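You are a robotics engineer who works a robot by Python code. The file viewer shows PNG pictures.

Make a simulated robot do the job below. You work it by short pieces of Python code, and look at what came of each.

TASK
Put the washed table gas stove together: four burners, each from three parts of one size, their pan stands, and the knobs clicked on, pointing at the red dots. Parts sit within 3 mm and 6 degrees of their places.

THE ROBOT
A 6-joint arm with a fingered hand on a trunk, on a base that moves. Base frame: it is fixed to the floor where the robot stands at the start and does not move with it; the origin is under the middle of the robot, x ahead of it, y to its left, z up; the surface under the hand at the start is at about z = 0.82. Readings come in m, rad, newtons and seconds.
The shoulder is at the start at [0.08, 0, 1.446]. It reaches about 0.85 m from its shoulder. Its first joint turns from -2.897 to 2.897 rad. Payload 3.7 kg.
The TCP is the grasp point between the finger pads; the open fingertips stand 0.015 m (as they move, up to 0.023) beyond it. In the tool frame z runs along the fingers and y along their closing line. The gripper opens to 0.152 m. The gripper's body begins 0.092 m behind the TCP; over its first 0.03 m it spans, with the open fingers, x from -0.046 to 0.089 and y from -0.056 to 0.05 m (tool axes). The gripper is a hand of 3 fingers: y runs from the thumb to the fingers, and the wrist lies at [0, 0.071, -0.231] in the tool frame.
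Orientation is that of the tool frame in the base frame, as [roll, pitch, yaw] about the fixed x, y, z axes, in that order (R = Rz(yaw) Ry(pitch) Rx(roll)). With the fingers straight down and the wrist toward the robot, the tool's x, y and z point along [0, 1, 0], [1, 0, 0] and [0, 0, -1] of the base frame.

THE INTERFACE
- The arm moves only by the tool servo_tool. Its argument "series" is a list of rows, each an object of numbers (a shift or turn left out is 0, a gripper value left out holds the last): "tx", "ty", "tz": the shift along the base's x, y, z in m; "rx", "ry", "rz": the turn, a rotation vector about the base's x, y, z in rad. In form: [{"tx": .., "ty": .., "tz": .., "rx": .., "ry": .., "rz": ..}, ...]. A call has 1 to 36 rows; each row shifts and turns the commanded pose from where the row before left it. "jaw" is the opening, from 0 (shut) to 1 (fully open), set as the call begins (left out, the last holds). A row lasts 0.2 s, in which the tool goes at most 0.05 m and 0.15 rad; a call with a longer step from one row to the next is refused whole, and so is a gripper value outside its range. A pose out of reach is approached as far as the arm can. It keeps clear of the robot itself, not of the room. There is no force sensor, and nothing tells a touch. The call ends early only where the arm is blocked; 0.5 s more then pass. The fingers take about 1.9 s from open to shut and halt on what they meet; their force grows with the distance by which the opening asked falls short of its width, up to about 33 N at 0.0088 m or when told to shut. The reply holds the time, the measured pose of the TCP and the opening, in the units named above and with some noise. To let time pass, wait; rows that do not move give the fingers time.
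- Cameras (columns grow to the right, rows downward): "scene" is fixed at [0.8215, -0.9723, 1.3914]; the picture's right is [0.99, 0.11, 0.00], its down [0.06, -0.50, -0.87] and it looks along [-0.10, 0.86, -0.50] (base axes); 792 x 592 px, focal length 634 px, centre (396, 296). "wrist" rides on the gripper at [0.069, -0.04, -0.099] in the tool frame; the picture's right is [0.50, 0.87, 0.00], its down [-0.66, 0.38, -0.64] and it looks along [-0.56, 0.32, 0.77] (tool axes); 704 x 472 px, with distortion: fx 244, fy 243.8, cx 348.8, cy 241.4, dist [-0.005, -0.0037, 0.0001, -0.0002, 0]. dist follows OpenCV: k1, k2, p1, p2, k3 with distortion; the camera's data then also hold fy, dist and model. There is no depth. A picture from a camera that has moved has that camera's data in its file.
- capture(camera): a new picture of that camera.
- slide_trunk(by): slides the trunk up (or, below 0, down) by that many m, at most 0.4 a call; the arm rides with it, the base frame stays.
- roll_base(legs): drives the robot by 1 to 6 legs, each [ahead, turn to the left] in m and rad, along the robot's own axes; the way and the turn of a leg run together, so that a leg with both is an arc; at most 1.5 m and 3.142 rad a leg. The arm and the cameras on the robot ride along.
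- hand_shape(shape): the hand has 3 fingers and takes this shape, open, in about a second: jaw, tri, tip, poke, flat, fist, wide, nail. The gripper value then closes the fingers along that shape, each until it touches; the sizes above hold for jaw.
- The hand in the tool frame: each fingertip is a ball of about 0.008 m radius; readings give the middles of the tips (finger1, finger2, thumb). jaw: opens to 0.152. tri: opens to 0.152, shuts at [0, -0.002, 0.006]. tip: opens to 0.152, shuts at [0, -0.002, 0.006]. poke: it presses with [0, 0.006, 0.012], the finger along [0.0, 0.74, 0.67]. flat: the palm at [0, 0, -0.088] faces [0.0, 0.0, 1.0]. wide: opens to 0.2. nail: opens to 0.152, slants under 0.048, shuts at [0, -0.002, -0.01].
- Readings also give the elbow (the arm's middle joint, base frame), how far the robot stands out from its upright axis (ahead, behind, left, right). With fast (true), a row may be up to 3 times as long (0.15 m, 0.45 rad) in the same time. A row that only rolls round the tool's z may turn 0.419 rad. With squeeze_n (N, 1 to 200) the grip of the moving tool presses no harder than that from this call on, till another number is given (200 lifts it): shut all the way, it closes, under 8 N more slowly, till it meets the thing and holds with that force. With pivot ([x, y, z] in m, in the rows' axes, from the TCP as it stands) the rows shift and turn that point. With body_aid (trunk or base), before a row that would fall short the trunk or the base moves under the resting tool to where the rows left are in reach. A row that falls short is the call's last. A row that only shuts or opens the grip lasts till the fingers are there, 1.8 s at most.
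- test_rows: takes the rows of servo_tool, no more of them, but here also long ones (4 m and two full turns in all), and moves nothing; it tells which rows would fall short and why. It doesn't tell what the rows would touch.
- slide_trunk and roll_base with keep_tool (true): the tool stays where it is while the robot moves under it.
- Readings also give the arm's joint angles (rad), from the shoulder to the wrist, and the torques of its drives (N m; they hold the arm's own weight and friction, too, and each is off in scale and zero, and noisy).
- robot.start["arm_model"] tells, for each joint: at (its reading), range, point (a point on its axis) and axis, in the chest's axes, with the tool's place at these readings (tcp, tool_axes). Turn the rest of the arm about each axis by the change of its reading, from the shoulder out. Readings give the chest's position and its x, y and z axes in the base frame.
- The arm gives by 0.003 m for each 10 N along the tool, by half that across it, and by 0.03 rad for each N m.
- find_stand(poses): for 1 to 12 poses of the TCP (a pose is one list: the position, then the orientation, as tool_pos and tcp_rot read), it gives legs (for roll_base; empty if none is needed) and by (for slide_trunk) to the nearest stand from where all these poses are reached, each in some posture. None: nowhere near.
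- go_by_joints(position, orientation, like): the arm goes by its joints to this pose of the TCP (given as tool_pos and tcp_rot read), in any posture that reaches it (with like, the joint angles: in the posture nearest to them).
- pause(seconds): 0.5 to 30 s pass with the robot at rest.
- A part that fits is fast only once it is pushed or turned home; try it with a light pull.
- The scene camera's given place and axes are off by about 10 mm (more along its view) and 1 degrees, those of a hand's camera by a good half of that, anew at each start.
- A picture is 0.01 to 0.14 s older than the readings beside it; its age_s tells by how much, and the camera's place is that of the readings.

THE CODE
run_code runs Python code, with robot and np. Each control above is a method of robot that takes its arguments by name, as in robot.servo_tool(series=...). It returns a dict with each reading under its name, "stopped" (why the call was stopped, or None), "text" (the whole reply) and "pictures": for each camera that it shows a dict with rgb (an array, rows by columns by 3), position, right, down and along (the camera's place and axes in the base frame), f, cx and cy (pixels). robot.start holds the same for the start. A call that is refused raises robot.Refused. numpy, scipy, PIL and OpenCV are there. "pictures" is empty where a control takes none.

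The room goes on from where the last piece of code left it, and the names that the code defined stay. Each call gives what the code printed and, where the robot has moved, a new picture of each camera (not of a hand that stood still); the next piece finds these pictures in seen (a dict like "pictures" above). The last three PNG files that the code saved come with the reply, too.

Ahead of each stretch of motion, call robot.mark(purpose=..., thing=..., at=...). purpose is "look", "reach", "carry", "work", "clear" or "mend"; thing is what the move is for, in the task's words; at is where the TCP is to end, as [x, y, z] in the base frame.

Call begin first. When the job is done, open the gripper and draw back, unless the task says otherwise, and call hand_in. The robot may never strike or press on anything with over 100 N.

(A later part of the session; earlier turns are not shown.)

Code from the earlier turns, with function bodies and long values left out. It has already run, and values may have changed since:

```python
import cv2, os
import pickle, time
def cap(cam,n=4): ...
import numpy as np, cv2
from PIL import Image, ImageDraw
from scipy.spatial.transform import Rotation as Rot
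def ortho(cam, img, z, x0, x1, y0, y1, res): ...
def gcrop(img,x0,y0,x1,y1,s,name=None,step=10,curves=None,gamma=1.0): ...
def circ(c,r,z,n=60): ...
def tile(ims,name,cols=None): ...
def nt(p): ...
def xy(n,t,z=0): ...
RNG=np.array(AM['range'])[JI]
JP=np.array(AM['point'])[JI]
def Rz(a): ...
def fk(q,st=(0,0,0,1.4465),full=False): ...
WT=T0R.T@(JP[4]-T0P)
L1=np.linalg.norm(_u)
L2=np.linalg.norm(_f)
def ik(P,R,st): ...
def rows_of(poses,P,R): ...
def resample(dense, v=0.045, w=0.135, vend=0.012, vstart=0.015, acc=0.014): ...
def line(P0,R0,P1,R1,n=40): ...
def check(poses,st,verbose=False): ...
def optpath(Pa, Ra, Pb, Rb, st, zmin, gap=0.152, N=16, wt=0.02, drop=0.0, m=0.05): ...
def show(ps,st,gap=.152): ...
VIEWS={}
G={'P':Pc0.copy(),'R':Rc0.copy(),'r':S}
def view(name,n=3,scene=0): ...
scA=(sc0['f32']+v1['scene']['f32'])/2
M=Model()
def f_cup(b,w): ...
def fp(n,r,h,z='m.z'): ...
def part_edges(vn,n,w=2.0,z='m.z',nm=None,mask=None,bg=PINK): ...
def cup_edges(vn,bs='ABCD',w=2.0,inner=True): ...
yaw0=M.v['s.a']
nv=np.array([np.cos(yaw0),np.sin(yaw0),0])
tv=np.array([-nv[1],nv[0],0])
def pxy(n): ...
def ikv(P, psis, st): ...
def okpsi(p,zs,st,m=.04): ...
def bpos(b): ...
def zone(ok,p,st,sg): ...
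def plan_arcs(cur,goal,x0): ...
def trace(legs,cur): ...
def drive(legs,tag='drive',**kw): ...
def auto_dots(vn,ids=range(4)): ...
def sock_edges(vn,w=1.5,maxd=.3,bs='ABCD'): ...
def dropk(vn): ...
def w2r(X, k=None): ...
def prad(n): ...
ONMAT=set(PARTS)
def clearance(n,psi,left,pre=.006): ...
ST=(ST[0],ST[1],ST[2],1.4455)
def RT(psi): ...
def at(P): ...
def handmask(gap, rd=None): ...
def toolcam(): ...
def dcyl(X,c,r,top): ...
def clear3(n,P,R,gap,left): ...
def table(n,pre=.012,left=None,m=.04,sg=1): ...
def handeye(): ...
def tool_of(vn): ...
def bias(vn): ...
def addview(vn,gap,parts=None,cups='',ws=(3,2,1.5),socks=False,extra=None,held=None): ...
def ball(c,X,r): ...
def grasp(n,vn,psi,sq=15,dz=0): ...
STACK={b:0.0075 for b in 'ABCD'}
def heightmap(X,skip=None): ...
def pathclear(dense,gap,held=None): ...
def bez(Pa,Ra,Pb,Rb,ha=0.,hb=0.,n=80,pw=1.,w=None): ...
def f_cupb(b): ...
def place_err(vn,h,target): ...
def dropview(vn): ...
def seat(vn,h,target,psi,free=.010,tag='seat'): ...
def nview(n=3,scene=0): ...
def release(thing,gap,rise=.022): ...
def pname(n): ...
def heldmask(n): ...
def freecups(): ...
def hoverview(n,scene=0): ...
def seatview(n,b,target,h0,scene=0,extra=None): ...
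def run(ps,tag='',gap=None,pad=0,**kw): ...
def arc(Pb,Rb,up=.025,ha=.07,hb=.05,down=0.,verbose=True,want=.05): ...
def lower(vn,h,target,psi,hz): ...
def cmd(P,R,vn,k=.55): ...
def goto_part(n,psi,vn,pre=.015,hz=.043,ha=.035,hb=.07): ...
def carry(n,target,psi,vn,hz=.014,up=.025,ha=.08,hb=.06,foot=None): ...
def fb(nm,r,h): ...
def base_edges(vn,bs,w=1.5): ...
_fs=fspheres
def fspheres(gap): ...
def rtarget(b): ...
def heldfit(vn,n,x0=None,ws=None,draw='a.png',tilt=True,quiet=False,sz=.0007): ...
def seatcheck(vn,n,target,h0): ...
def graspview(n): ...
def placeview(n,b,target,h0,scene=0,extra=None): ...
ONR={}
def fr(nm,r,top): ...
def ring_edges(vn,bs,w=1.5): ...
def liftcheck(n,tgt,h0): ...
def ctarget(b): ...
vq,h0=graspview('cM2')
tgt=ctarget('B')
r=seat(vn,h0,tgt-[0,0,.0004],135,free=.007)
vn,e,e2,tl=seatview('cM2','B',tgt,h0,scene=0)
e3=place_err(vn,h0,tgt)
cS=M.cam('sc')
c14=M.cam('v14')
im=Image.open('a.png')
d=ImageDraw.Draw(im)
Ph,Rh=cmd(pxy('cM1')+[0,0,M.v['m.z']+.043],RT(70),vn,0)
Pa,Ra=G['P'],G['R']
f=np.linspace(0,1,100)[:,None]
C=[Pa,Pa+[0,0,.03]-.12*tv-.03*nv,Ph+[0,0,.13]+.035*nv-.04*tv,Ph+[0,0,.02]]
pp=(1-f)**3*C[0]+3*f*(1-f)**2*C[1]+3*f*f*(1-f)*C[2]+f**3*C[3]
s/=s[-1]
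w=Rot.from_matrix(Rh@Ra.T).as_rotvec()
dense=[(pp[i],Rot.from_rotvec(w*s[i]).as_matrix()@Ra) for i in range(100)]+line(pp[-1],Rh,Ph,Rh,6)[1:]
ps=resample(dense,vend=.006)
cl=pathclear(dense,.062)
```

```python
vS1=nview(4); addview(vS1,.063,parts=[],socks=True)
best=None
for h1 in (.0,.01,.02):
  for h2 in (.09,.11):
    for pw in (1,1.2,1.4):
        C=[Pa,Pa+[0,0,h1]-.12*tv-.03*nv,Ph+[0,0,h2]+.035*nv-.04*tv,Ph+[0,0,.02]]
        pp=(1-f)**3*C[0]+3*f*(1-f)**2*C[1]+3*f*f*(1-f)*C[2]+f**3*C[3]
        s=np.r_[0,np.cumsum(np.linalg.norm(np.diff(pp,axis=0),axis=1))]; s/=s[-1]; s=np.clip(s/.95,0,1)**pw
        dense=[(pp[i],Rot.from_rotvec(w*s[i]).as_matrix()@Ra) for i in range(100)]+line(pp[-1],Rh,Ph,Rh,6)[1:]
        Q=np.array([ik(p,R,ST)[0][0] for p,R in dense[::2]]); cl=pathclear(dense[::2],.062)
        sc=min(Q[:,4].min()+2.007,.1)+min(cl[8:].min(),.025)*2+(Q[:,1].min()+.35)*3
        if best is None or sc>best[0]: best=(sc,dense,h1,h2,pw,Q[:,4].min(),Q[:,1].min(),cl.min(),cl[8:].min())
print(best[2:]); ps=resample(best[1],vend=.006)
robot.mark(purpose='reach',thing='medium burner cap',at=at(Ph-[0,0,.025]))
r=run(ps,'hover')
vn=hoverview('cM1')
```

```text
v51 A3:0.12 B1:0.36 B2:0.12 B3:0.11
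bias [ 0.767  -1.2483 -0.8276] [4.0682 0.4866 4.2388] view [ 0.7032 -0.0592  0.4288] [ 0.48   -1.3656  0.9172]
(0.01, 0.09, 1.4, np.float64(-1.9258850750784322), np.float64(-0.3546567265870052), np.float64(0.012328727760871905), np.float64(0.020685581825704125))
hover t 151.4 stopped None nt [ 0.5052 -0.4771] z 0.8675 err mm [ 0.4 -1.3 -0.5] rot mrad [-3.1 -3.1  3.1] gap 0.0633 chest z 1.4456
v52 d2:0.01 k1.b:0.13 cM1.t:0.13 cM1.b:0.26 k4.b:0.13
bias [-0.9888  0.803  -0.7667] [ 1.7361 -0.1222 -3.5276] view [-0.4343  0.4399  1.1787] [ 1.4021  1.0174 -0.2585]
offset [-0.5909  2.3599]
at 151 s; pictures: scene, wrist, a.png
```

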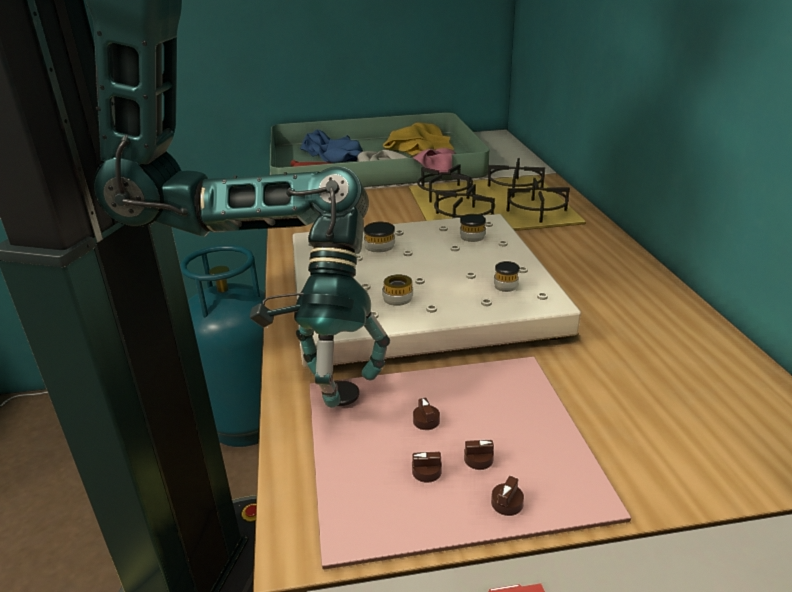

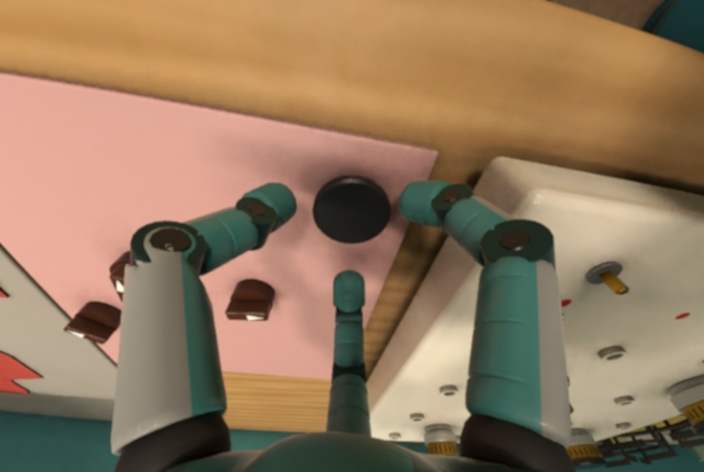

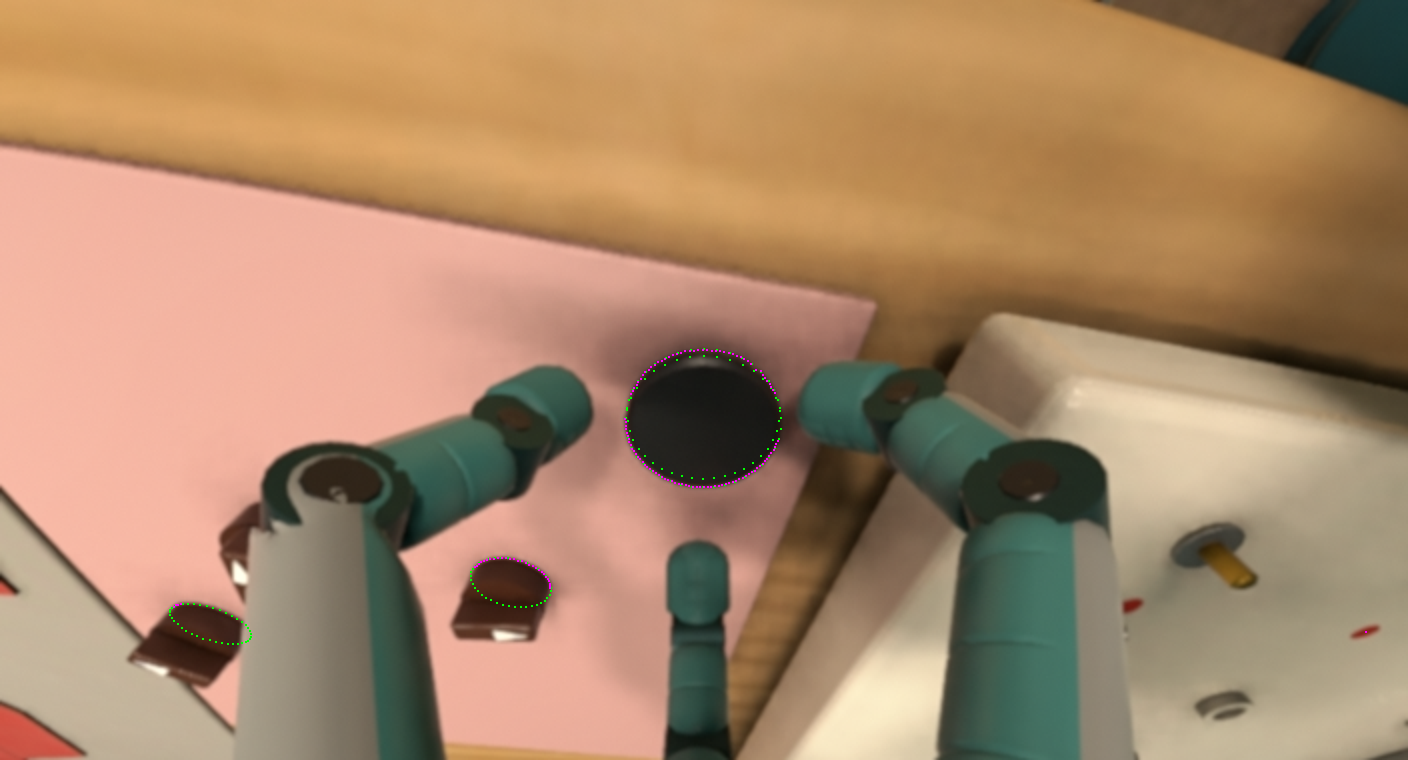

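```python
r=grasp('cM1',vn,70,dz=0)
assert .042<r['finger_gap']<.0495
vq,h0=graspview('cM1'); os.remove('c.png')
tgt=ctarget('C')
carry('cM1',tgt,120,vq,up=.04,ha=.08,hb=.045,hz=.011,foot=h0[0][2])
vn,h=placeview('cM1','C',tgt,h0); print(place_err(vn,h0,tgt)*1e3)
```

```text
3 (np.float64(0.016), np.float64(0.412))
down t 152.4 stopped None nt [ 0.505 -0.475] z 0.8449 err mm [-0.1 -0.3  1.6] rot mrad [-2.7 -4.3  5.7] gap 0.0633 chest z 1.4456
shut t 153.7 stopped None nt [ 0.505  -0.4751] z 0.8448 err mm [-0.1 -0.4  1.5] rot mrad [-2.7 -4.3  5.7] gap 0.0459 chest z 1.4456
[[0.0265, 0.0146, 0.0067], [-0.0261, 0.0157, 0.0049], [0.0008, -0.0298, 0.0061]]
v53 k1.b:0.12 k4.b:0.11
bias [-0.3777 -0.0572 -2.5719] [ 1.1013  3.2541 -4.1646] view [-0.0673 -0.3917 -0.1238] [ 0.0269  0.5893 -0.6596]
foot by height [-0.1092  0.3642 19.765 ]
held cM1 foot [ 0.3   0.97 20.08] tilt [ 0. -0.] sd [0.14 0.1  0.21 0.01 0.01] tip centre [-0.1  0.4] cost 4.4
margin 0.01 D 0.412 pw 1.0 bulge 0.03
clear [-3. 15. 33. 46. 57. 66. 60. 52. 41. 40. 45. 49. 52. 54. 46. 30. 30. 28. 25. 22. 17. 12.  6.]
carry t 156.5 stopped None nt [ 0.6169 -0.3081] z 0.9344 err mm [ 2.4  0.9 -0.8] rot mrad [-2.1 -2.3  2.1] gap 0.0456 chest z 1.4456
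[[0.0265, 0.0146, 0.0067], [-0.0261, 0.0157, 0.0049], [0.0008, -0.0298, 0.0061]]
v54 d3:0.07 C2:0.62 C3:0.01
bias [-2.4981 -1.4265 -0.6616] [ 3.7991  1.4305 -1.8647] view [ 0.0048 -0.4196  0.8301] [-0.2551 -0.3205  0.3845]
held cM1 foot [ 0.23  0.82 20.66] tilt [ 0.8 -2.4] sd [0.34 0.2  0.42 0.53 0.51] tip centre [-0.1  0.4] cost 8.0
held cM1 foot [-1.23  1.57 22.21] tilt [ 0. -0.] sd [0.18 0.13 0.28 0.01 0.01] tip centre [-0.1  0.4] cost 27.5
err mm [1.8403 2.1944 8.2856]
[ 1.2457  0.6594 10.414 ]
at 156 s; pictures: scene, wrist, b.png, a.png
```

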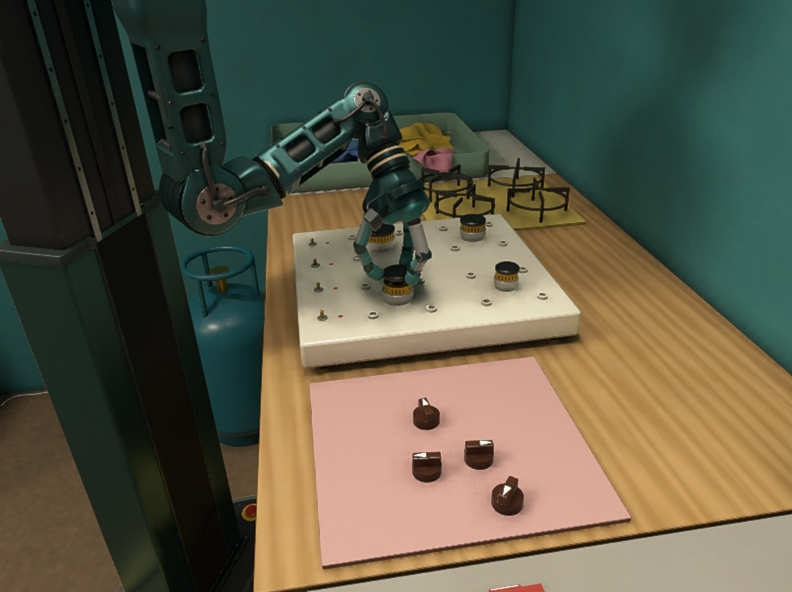

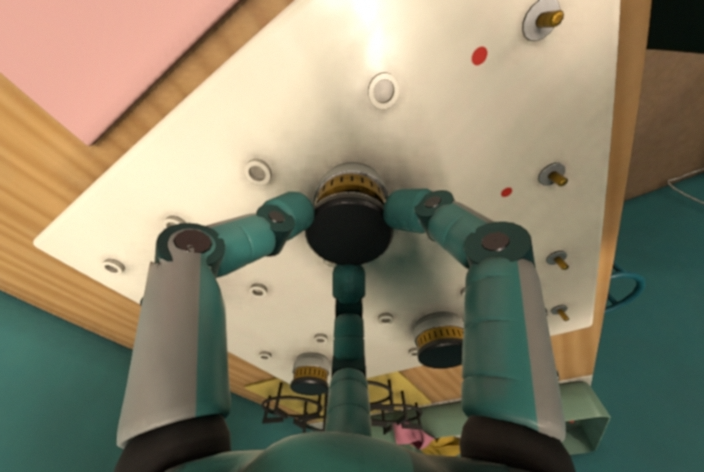

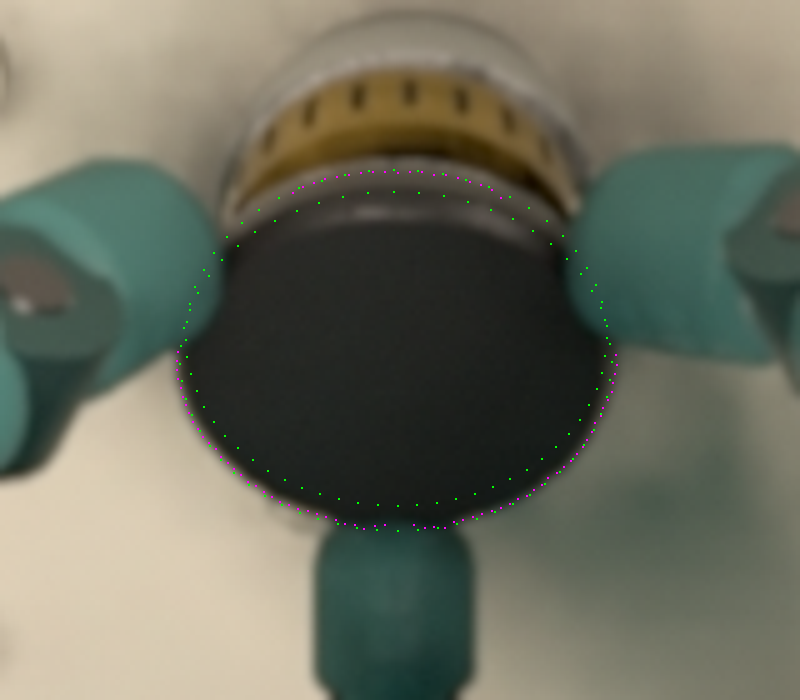

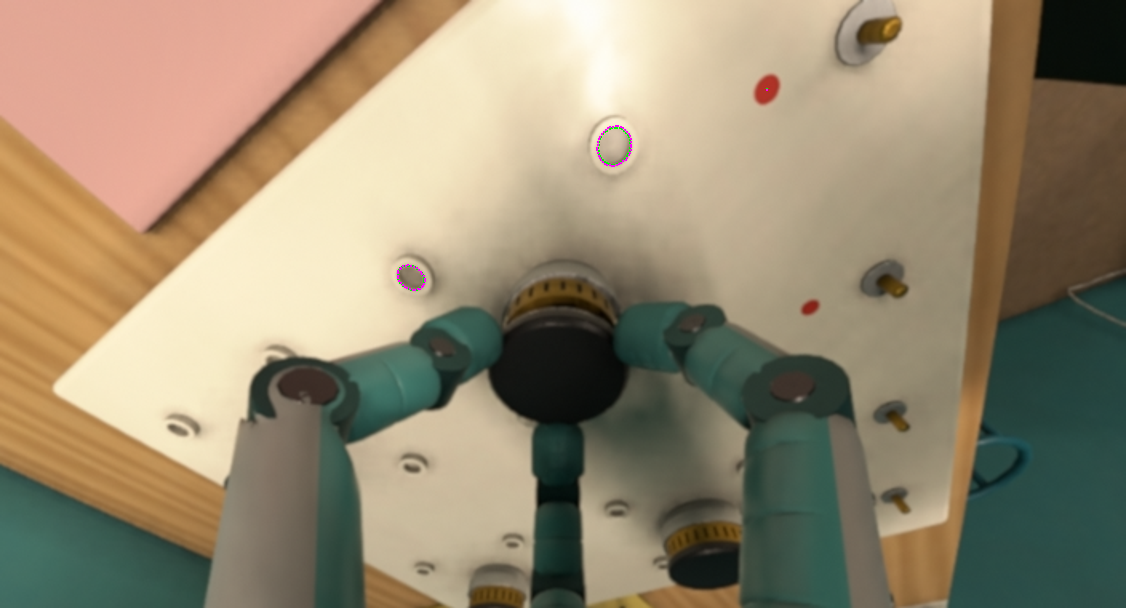

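```python
h0=(np.array([.0002,.0009,.0204]),h0[1])
r=seat(vn,h0,tgt-[0,0,.0005],120,free=.007); print(r['fingertips'])
vn,e,e2,tl=seatview('cM1','C',tgt,h0,scene=4); e3=place_err(vn,h0,tgt); print(e3*1e3)
gcrop(VIEWS[vn]['scene']['f32'],360,250,435,315,12,'c.png')
scS=VIEWS[vn]['scene']
gcrop(scA,410,150,590,232,8.5,'a.png',step=10,gamma=.7)
```

```text
2 (np.float64(0.196), np.float64(0.384)) move [ -0.1602  -0.3516 -10.8911]
seat t 157.4 stopped None nt [ 0.6163 -0.3091] z 0.9249 err mm [2.2 0.2 0.6] rot mrad [-1.5 -1.7  1.1] gap 0.0457 chest z 1.4456
[[0.0257, 0.0153, 0.0052], [-0.0261, 0.0157, 0.0049], [0.0008, -0.0298, 0.0061]]
v55 d3:0.03 C2:0.62 C3:0.11
bias [-2.0224 -0.7765 -1.2558] [ 1.8513  0.7687 -2.3929] view [ 0.0091  0.5765 -0.3226] [ 0.5274  0.1335 -1.2698]
held cM1 foot [ 0.2   0.89 20.78] tilt [ 0.5 -2.1] sd [0.3  0.18 0.37 0.47 0.47] tip centre [-0.3  0.2] cost 7.1
held cM1 foot [-1.05  1.55 22.18] tilt [ 0. -0.] sd [0.17 0.12 0.26 0.01 0.01] tip centre [-0.3  0.2] cost 14.2
SEATED err mm [ 0.7216 -0.2748 -0.5776] tilt 2.1 | level fit [ 1.0824  1.0976 -1.9776]
[ 0.7107 -0.2693 -0.2021]
at 157 s; pictures: scene, wrist, b.png, c.png, a.png
```

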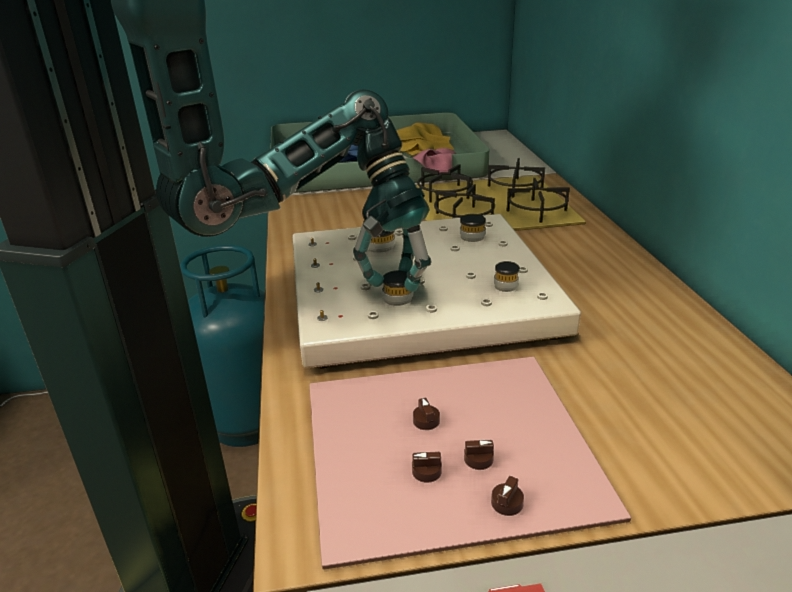

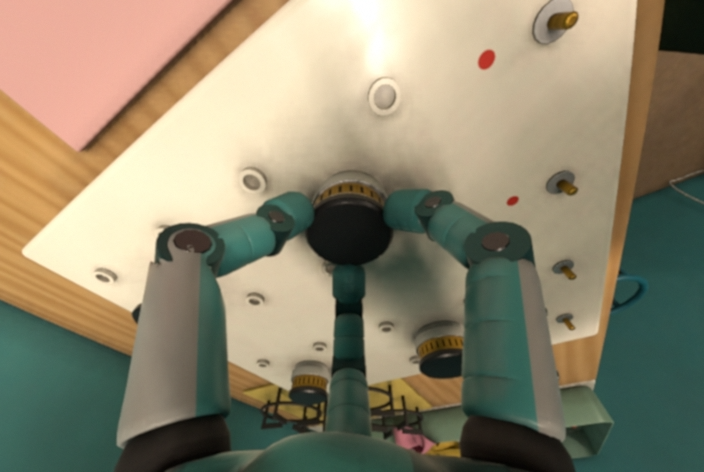

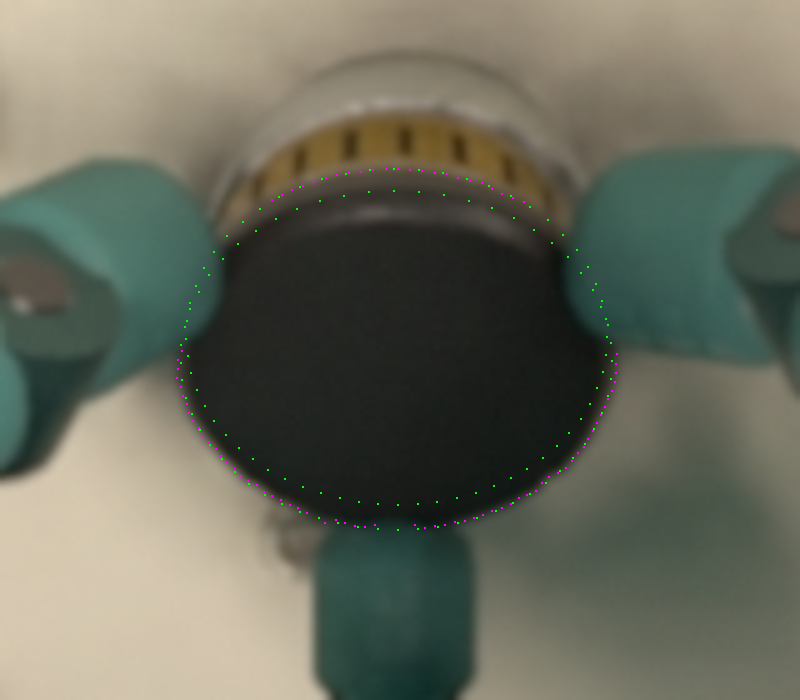

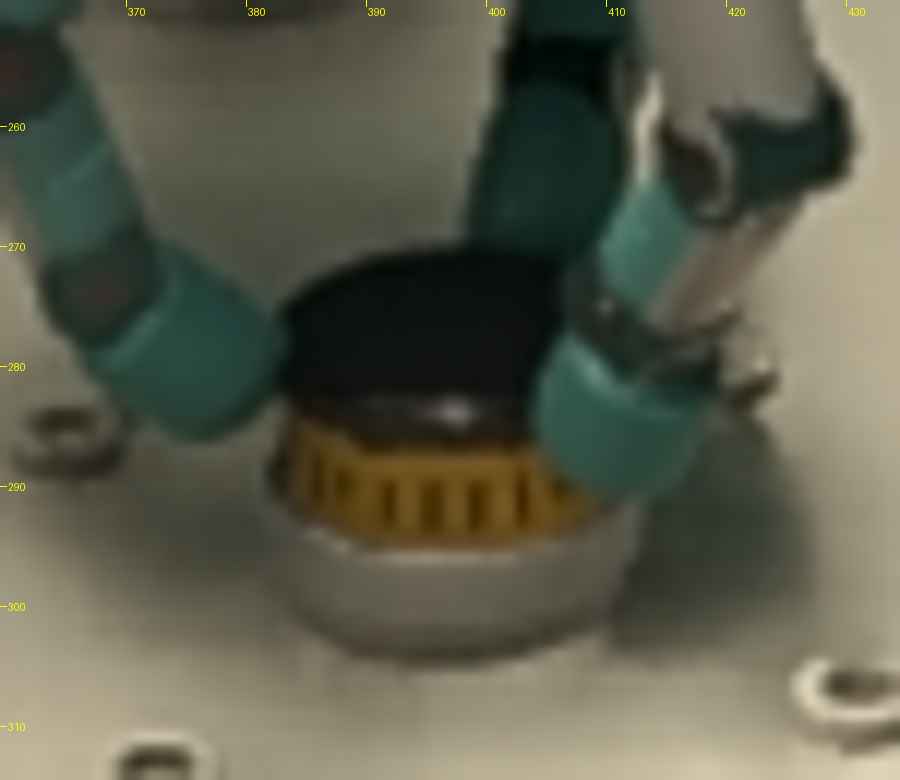

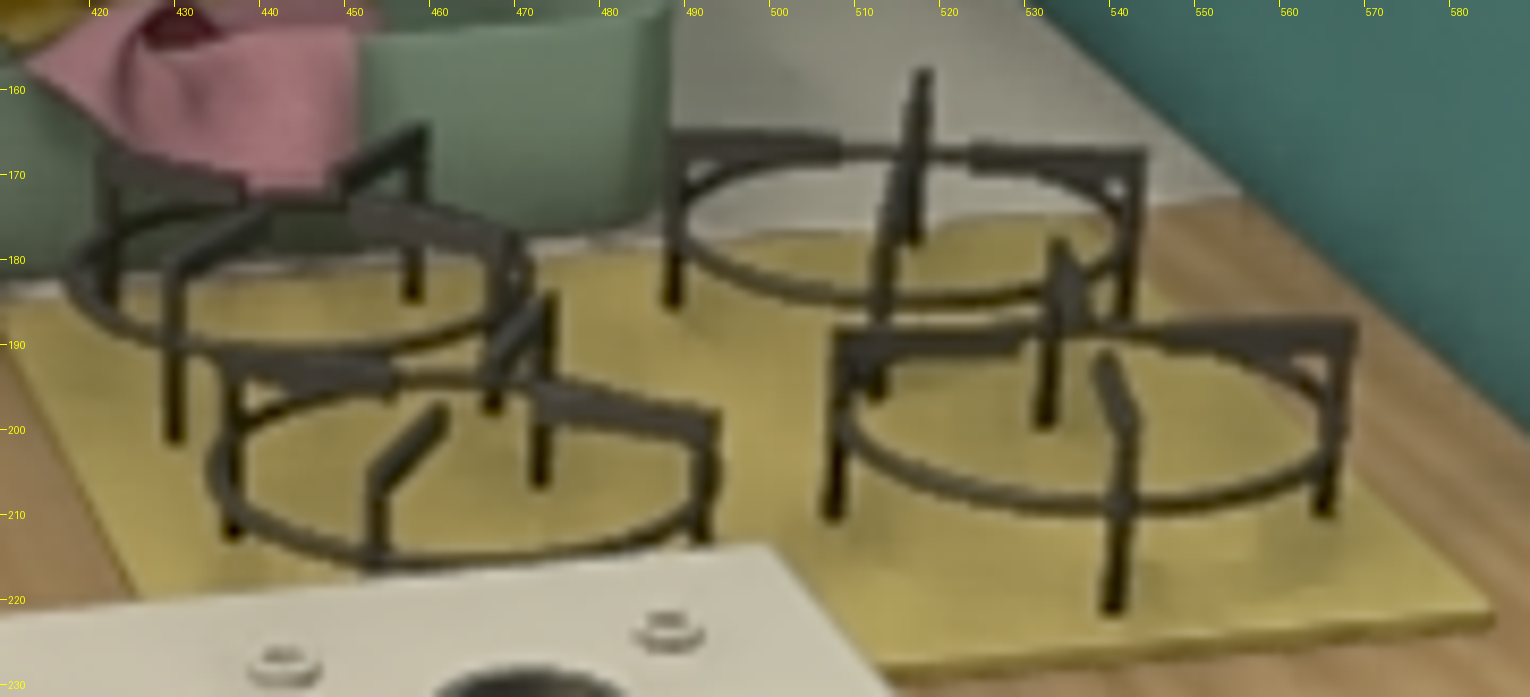

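```python
SD=dict(R=.065,zr=.027,rr=.0026,rl=.003,H=.055,ah=.008,aw=.0025,ri=.018,ro=.003)
def stand_prims(d):
    a=np.linspace(0,2*np.pi,49); ring=np.c_[d['R']*np.cos(a),d['R']*np.sin(a),np.full(49,d['zr'])]
    caps=[(ring[i],ring[i+1],d['rr']) for i in range(48)]; hulls=[]; c8=np.linspace(0,2*np.pi,12,endpoint=False)
    for k in range(4):
        Q=Rz(k*np.pi/2)
        hulls.append(np.array([[d['R']+d['rl']*np.cos(t),d['rl']*np.sin(t),z] for t in c8 for z in (0,d['H']-d['ah']/2)])@Q.T)
        hulls.append(np.array([[x,y,z] for x in (d['ri'],d['R']+d['ro']) for y in (-d['aw'],d['aw']) for z in (d['H']-d['ah'],d['H'])])@Q.T)
    return ring,hulls
SS=6
def render_stands(cam,poses,d,roi,blur=.9):
    x0,y0,x1,y1=roi; cvs=np.zeros(((y1-y0)*SS,(x1-x0)*SS),np.uint8); ring,hulls=stand_prims(d)
    def px(uv): return np.round(((uv-[x0,y0]+.5)*SS-.5)*16).astype(np.int32)
    for P,R in poses:
        X=ring@R.T+P; T=np.gradient(X,axis=0); T[0]=T[-1]=X[1]-X[-2]; V=X-cam.pos; N=np.cross(T,V); N/=np.linalg.norm(N,axis=1,keepdims=True)
        if ((X-cam.pos)@cam.R[:,2]).min()<.02: continue
        A,B=px(cam.proj(X+N*d['rr'])),px(cam.proj(X-N*d['rr']))
        for i in range(48): cv2.fillConvexPoly(cvs,cv2.convexHull(np.array([A[i],A[i+1],B[i+1],B[i]])),255,8,4)
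        for hl in hulls: cv2.fillConvexPoly(cvs,cv2.convexHull(px(cam.proj(hl@R.T+P))),255,8,4)
    return cv2.GaussianBlur(cv2.resize(cvs.astype(np.float32)/255,(x1-x0,y1-y0),interpolation=cv2.INTER_AREA),(0,0),blur)
def darkmap(img,k,fg=42.):
    g=img[...,:2].mean(2).astype(np.float32); bg=cv2.morphologyEx(cv2.GaussianBlur(g,(0,0),.6),cv2.MORPH_CLOSE,cv2.getStructuringElement(cv2.MORPH_ELLIPSE,(k,k)))
    al=np.clip((bg-g)/np.maximum(bg-fg,15),-.1,1); return al,np.clip((bg-fg-20)/60,0,1)
M.add('y.z',M.v['m.z'],.001)
cS=M.cam('sc'); yz=M.v['m.z']
feet={'s1':[(437,212.5),(473,206.5)],'s2':[(507.5,210.3),(540.3,221),(565,210),(532.5,199.5)],'s3':[(430,201),(467.3,197.7),(458,184.5)],'s4':[(488.7,185.5),(512.7,196.5),(517,178)]}
for k,v in feet.items(): print(k,nt(cS.onz(np.array(v),yz)))
F=nt(cS.onz(np.array(feet['s2']),yz)); print(F.mean(0),np.linalg.norm(F-F.mean(0),axis=1))
X=cS.onz(np.array(feet['s2'][0]),yz); print([(z,cS.proj(X+[0,0,z]).round(1)) for z in (.025,.03,.045,.05,.055)])
```

```text
s1 [[0.783  0.1451]
 [0.8724 0.1606]]
s2 [[0.9426 0.12  ]
 [0.9928 0.045 ]
 [1.0692 0.0913]
 [1.0206 0.1697]]
s3 [[0.7825 0.2181]
 [0.8742 0.2176]
 [0.8752 0.3111]]
s4 [[0.9479 0.2854]
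 [0.9817 0.1993]
 [1.0341 0.3206]]
[1.0063 0.1065] [0.0651 0.063  0.0647 0.0648]
[(0.025, array([508.2, 200. ])), (0.03, array([508.3, 198. ])), (0.045, array([508.7, 191.7])), (0.05, array([508.8, 189.6])), (0.055, array([509. , 187.5]))]
at 157 s; pictures: none, as the robot has not moved
```

```python
def from2(a,b,side):
    a,b=np.array(a),np.array(b); m=(a+b)/2; d=(b-a)/np.linalg.norm(b-a); c=m+side*np.array([-d[1],d[0]])*.046; return c,np.arctan2(*(a-c)[::-1])
SP={}
for k,(a,b,side) in {'s1':((.783,.1451),(.8724,.1606),-1),'s2':((.9426,.12),(.9928,.045),1),'s3':((.7825,.2181),(.8742,.2176),1),'s4':((.9479,.2854),(.9817,.1993),1)}.items():
    c,an=from2(a,b,side); SP[k]=np.r_[xy(*c)[:2],(an%(np.pi/2))+yaw0]
def spose(k,sp=None):
    s=(sp or SP)[k]; return np.array([s[0],s[1],M.v['y.z']]),Rz(s[2])
def stand_view(vn,keys,roi=None,k=None,img=None,extra_mask=None,blur=None):
    c=M.cam(vn); p=M.cams[vn][0]; im=p['f32'] if img is None else img; sc_=M.cams[vn][1]=='scene'
    pts_=np.concatenate([c.proj(circ(SP[q],.075,M.v['y.z']+z,16)) for q in keys for z in (0,.06)])
    if roi is None: roi=(int(max(pts_[:,0].min(),0)),int(max(pts_[:,1].min(),0)),int(min(pts_[:,0].max(),im.shape[1])),int(min(pts_[:,1].max(),im.shape[0])))
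    al,w=darkmap(im,k or (9 if sc_ else 19),fg=30 if sc_ else 45)
    if p.get('mask') is not None: w=w*~p['mask']
    if extra_mask is not None: w=w*~extra_mask
    x0,y0,x1,y1=roi; return dict(cam=c,roi=roi,al=al[y0:y1,x0:x1],w=w[y0:y1,x0:x1],img=im,blur=blur or (.6 if sc_ else 1.0),vn=vn)
def fit_stands(svs,keys,dims=(),allkeys=None,blurs=(2,1,0),prior=.01):
    allkeys=allkeys or keys
    for xb in blurs:
        x0=np.r_[np.concatenate([SP[q]*[1,1,.065] for q in keys]),[SD[q] for q in dims]]
        def unp(x):
            sp=dict(SP); d=dict(SD)
            for i,q in enumerate(keys): sp[q]=x[3*i:3*i+3]/[1,1,.065]
            for i,q in enumerate(dims): d[q]=x[3*len(keys)+i]
            return sp,d
        tg_=[(cv2.GaussianBlur(v['al']*v['w'],(0,0),xb) if xb else v['al']*v['w']) for v in svs]
        def rs(x):
            sp,d=unp(x); out=[(x-x0)/prior]
            for v,t in zip(svs,tg_):
                r_=render_stands(v['cam'],[spose(q,sp) for q in allkeys],d,v['roi'],v['blur'])*v['w']
                if xb: r_=cv2.GaussianBlur(r_,(0,0),xb)
                out.append((r_-t).ravel())
            return np.concatenate(out)
        x=x0.copy()
        for it in range(5):
            r0=rs(x); J=np.array([(rs(x+.0004*e)-rs(x-.0004*e))/.0008 for e in np.eye(len(x))]).T
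            dx=-np.linalg.solve(J.T@J,J.T@r0); x=x+np.clip(dx,-.004,.004)
            if abs(dx).max()<5e-5: break
        sp,d=unp(x); SP.update(sp); SD.update(d)
    for q in keys: print(q,nt(np.r_[SP[q][:2],0]).round(4),'legs at %.1f'%(np.degrees(SP[q][2]-yaw0)%90))
    if dims: print({q:round(v,4) for q,v in SD.items()})
def show_stands(v,poses,s):
    r_=render_stands(v['cam'],poses,SD,v['roi'],.4); x0,y0,x1,y1=v['roi']; im=np.array(gcrop(v['img'],x0,y0,x1,y1,s,step=0,gamma=.7))
    big=cv2.resize(r_,(im.shape[1],im.shape[0]),interpolation=cv2.INTER_CUBIC)>.5; cs_,_=cv2.findContours(big.astype(np.uint8),cv2.RETR_LIST,cv2.CHAIN_APPROX_NONE)
    cv2.drawContours(im,cs_,-1,(255,0,255),1); return Image.fromarray(im)
SD['H']=.053
stm=np.zeros((592,792),np.uint8); cv2.fillPoly(stm,[np.array([(400,222),(500,212),(520,235),(400,240)],np.int32)],1); cv2.rectangle(stm,(400,140),(490,180),1,-1)
svs=[stand_view('sc',list(SP),extra_mask=stm>0),stand_view(vS1,list(SP)),stand_view('v31',list(SP))]
t0=time.time(); fit_stands(svs,list(SP),dims=('zr','H'),blurs=(2,1)); fit_stands(svs,list(SP),dims=('zr','H','rr','rl','ah','aw','ri'),blurs=(0,)); print(time.time()-t0)
ps_=[spose(q) for q in SP]
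show_stands(svs[0],ps_,8).save('a.png'); show_stands(svs[1],ps_,6).save('b.png')
```

```text
s1 [0.8353 0.1048] legs at 55.1
s2 [1.0049 0.103 ] legs at 77.4
s3 [0.8281 0.2581] legs at 44.8
s4 [1.006  0.2568] legs at 66.3
{'R': 0.065, 'zr': np.float64(0.0296), 'rr': 0.0026, 'rl': 0.003, 'H': np.float64(0.0545), 'ah': 0.008, 'aw': 0.0025, 'ri': 0.018, 'ro': 0.003}
s1 [0.8354 0.1056] legs at 55.3
s2 [1.0055 0.1038] legs at 77.4
s3 [0.8283 0.2594] legs at 44.6
s4 [1.0067 0.2579] legs at 66.4
{'R': 0.065, 'zr': np.float64(0.0291), 'rr': np.float64(0.0029), 'rl': np.float64(0.0037), 'H': np.float64(0.0542), 'ah': np.float64(0.0082), 'aw': np.float64(0.0029), 'ri': np.float64(0.0187), 'ro': 0.003}
10.800403356552124
at 157 s; pictures: a.png, b.png
```

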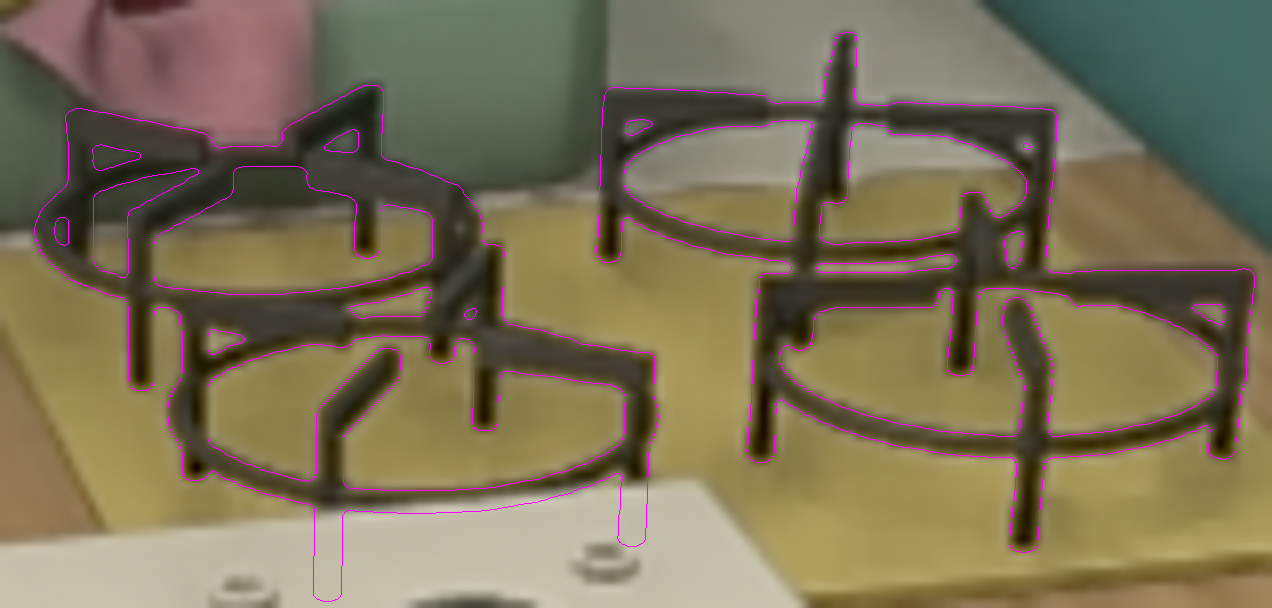

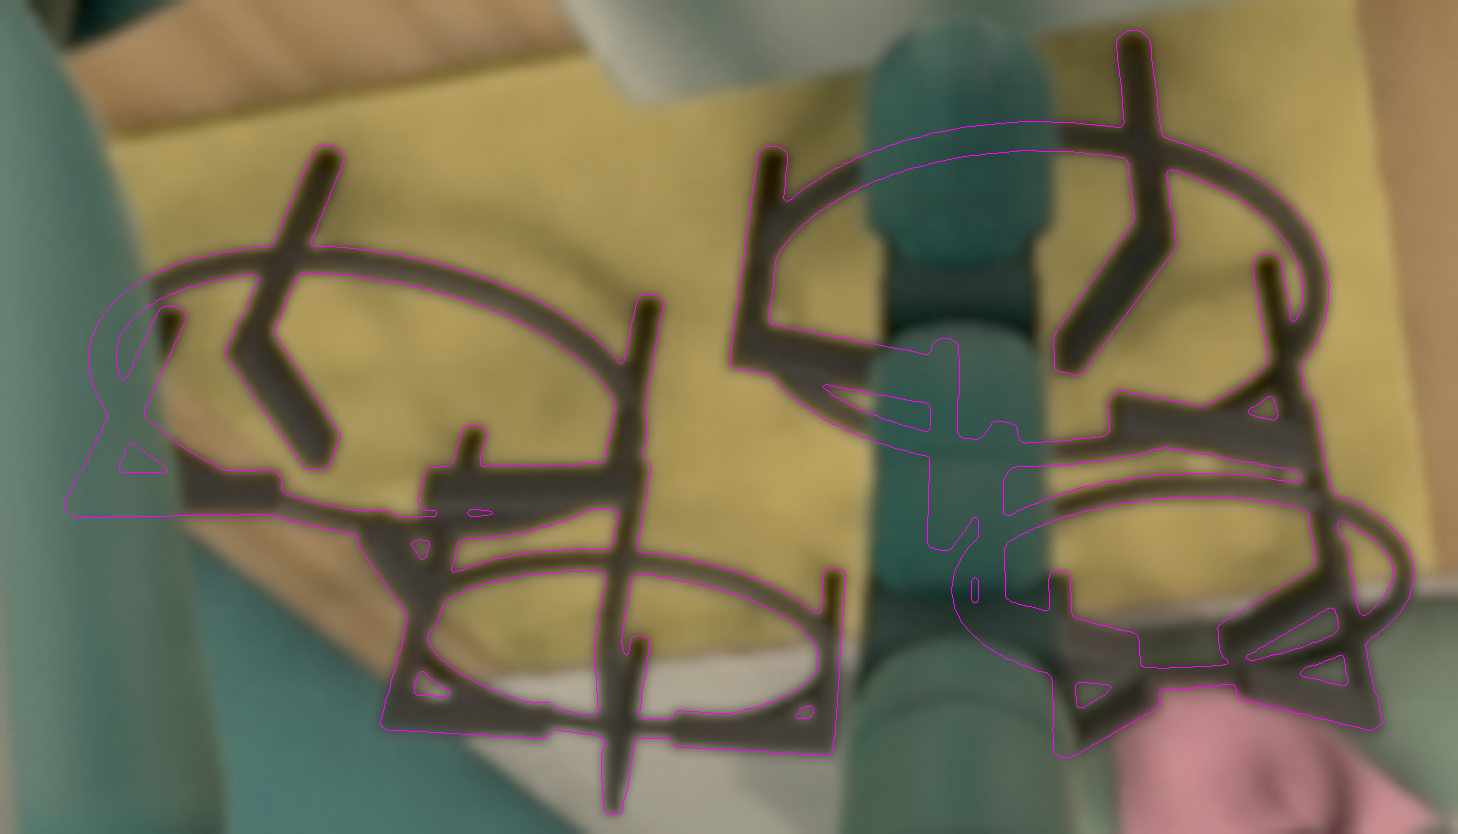

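```python
release('medium burner cap',2*prad('cM1')+.014,rise=.024); STACK['C']=.039
print(G['r']['tool_pos'], G['r'].keys())
import inspect
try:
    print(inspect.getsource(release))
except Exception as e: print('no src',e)
```

```text
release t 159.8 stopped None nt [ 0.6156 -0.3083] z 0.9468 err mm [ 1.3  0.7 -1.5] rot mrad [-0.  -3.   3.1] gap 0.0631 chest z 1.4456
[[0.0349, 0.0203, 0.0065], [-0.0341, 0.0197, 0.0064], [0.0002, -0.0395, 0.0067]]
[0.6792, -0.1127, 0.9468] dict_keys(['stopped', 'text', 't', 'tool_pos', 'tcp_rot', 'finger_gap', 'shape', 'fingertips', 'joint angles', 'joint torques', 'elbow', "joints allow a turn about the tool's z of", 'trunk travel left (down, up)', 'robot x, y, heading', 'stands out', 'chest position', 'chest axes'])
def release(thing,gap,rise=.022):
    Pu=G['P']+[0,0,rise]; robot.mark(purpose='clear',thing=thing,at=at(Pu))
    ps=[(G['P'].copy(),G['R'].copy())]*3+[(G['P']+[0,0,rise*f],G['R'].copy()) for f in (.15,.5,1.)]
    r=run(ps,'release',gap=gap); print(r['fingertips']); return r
at 160 s; pictures: scene, wrist
```

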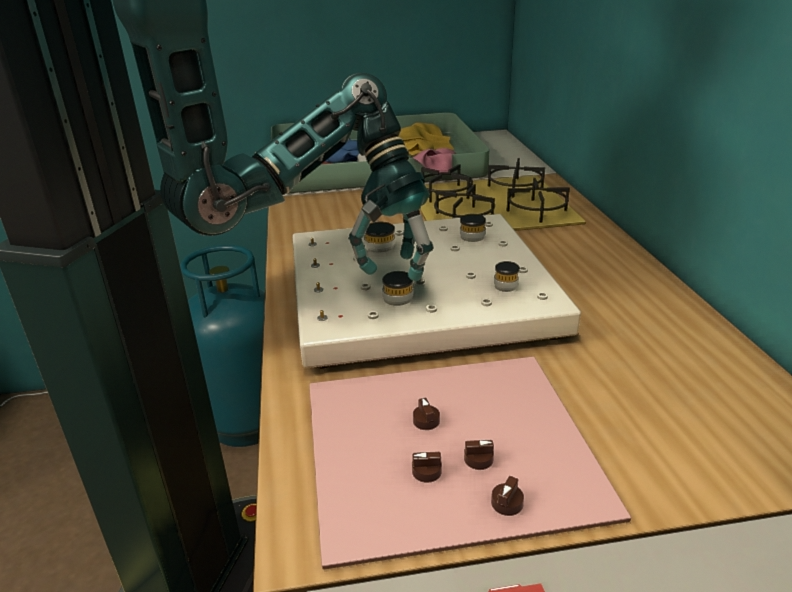

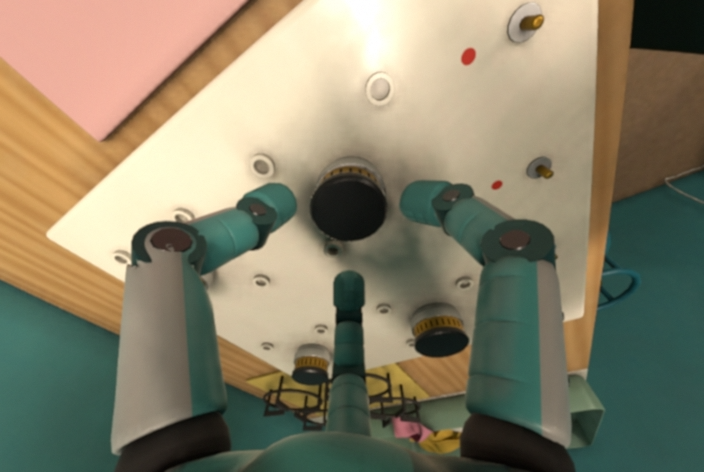

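```python
import inspect
vn=nview(4,3); print(vn, list(VIEWS[vn].keys()))
a=gcrop(VIEWS[vn]['f32'],270,130,430,270,5,step=0,gamma=.75)
s_=cap('scene',4)
b=gcrop(s_['f32'],340,190,540,320,5,step=0,gamma=.8)
st=robot.start['pictures']
c=Image.fromarray(st['scene']['rgb'])
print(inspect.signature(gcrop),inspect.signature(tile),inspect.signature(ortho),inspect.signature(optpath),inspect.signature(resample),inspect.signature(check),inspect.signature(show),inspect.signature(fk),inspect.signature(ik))
a.save('a.png'); b.save('b.png'); c.resize((1188,888)).save('c.png')
print(L1,L2,JP,RNG,WT)
print(_fs(.136).round(4))
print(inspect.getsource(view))
```

```text
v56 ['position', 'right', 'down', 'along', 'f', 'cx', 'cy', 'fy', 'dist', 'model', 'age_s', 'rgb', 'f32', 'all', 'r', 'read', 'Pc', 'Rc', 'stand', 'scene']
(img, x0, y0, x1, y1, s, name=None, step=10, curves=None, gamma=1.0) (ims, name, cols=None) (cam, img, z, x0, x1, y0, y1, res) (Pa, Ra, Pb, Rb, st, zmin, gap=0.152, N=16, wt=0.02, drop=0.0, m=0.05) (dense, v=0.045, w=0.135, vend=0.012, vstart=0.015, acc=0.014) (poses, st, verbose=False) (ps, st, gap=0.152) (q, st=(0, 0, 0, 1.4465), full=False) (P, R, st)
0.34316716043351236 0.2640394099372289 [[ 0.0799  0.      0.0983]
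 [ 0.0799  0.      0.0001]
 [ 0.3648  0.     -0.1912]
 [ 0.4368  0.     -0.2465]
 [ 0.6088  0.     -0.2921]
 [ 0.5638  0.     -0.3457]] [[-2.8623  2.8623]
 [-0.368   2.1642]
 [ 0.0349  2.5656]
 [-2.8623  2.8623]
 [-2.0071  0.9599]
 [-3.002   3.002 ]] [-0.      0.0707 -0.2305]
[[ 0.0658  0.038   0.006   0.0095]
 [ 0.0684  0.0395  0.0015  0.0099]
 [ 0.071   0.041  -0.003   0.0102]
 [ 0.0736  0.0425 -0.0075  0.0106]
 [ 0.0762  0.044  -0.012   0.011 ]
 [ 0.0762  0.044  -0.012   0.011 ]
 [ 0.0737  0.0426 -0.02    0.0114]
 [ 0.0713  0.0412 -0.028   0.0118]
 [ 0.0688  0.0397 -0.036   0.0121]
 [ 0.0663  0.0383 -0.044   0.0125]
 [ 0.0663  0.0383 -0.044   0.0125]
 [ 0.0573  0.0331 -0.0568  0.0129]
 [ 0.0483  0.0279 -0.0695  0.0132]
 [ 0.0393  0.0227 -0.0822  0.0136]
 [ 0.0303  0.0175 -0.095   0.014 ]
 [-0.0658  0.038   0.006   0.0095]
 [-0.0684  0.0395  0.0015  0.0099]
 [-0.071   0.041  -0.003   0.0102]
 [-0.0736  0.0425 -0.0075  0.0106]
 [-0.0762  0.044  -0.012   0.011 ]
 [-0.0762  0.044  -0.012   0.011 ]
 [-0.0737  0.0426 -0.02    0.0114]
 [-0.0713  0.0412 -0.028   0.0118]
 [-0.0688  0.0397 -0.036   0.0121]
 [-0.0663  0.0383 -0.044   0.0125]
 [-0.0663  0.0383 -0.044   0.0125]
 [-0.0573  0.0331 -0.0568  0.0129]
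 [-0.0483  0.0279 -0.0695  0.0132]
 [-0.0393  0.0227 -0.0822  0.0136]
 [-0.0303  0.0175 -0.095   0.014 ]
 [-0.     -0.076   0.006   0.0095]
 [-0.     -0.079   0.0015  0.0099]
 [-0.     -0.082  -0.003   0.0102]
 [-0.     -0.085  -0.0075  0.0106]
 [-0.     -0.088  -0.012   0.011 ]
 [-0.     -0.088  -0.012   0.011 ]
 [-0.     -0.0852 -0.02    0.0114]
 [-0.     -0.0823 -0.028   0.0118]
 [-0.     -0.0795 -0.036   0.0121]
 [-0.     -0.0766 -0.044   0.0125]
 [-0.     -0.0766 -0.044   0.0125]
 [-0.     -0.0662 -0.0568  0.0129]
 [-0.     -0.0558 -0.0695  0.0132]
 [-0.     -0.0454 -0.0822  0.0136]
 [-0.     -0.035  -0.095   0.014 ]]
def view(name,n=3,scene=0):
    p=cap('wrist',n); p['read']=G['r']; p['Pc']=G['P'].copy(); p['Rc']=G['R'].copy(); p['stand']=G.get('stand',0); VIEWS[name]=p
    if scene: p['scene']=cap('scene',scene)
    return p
at 160 s; pictures: a.png, b.png, c.png
```

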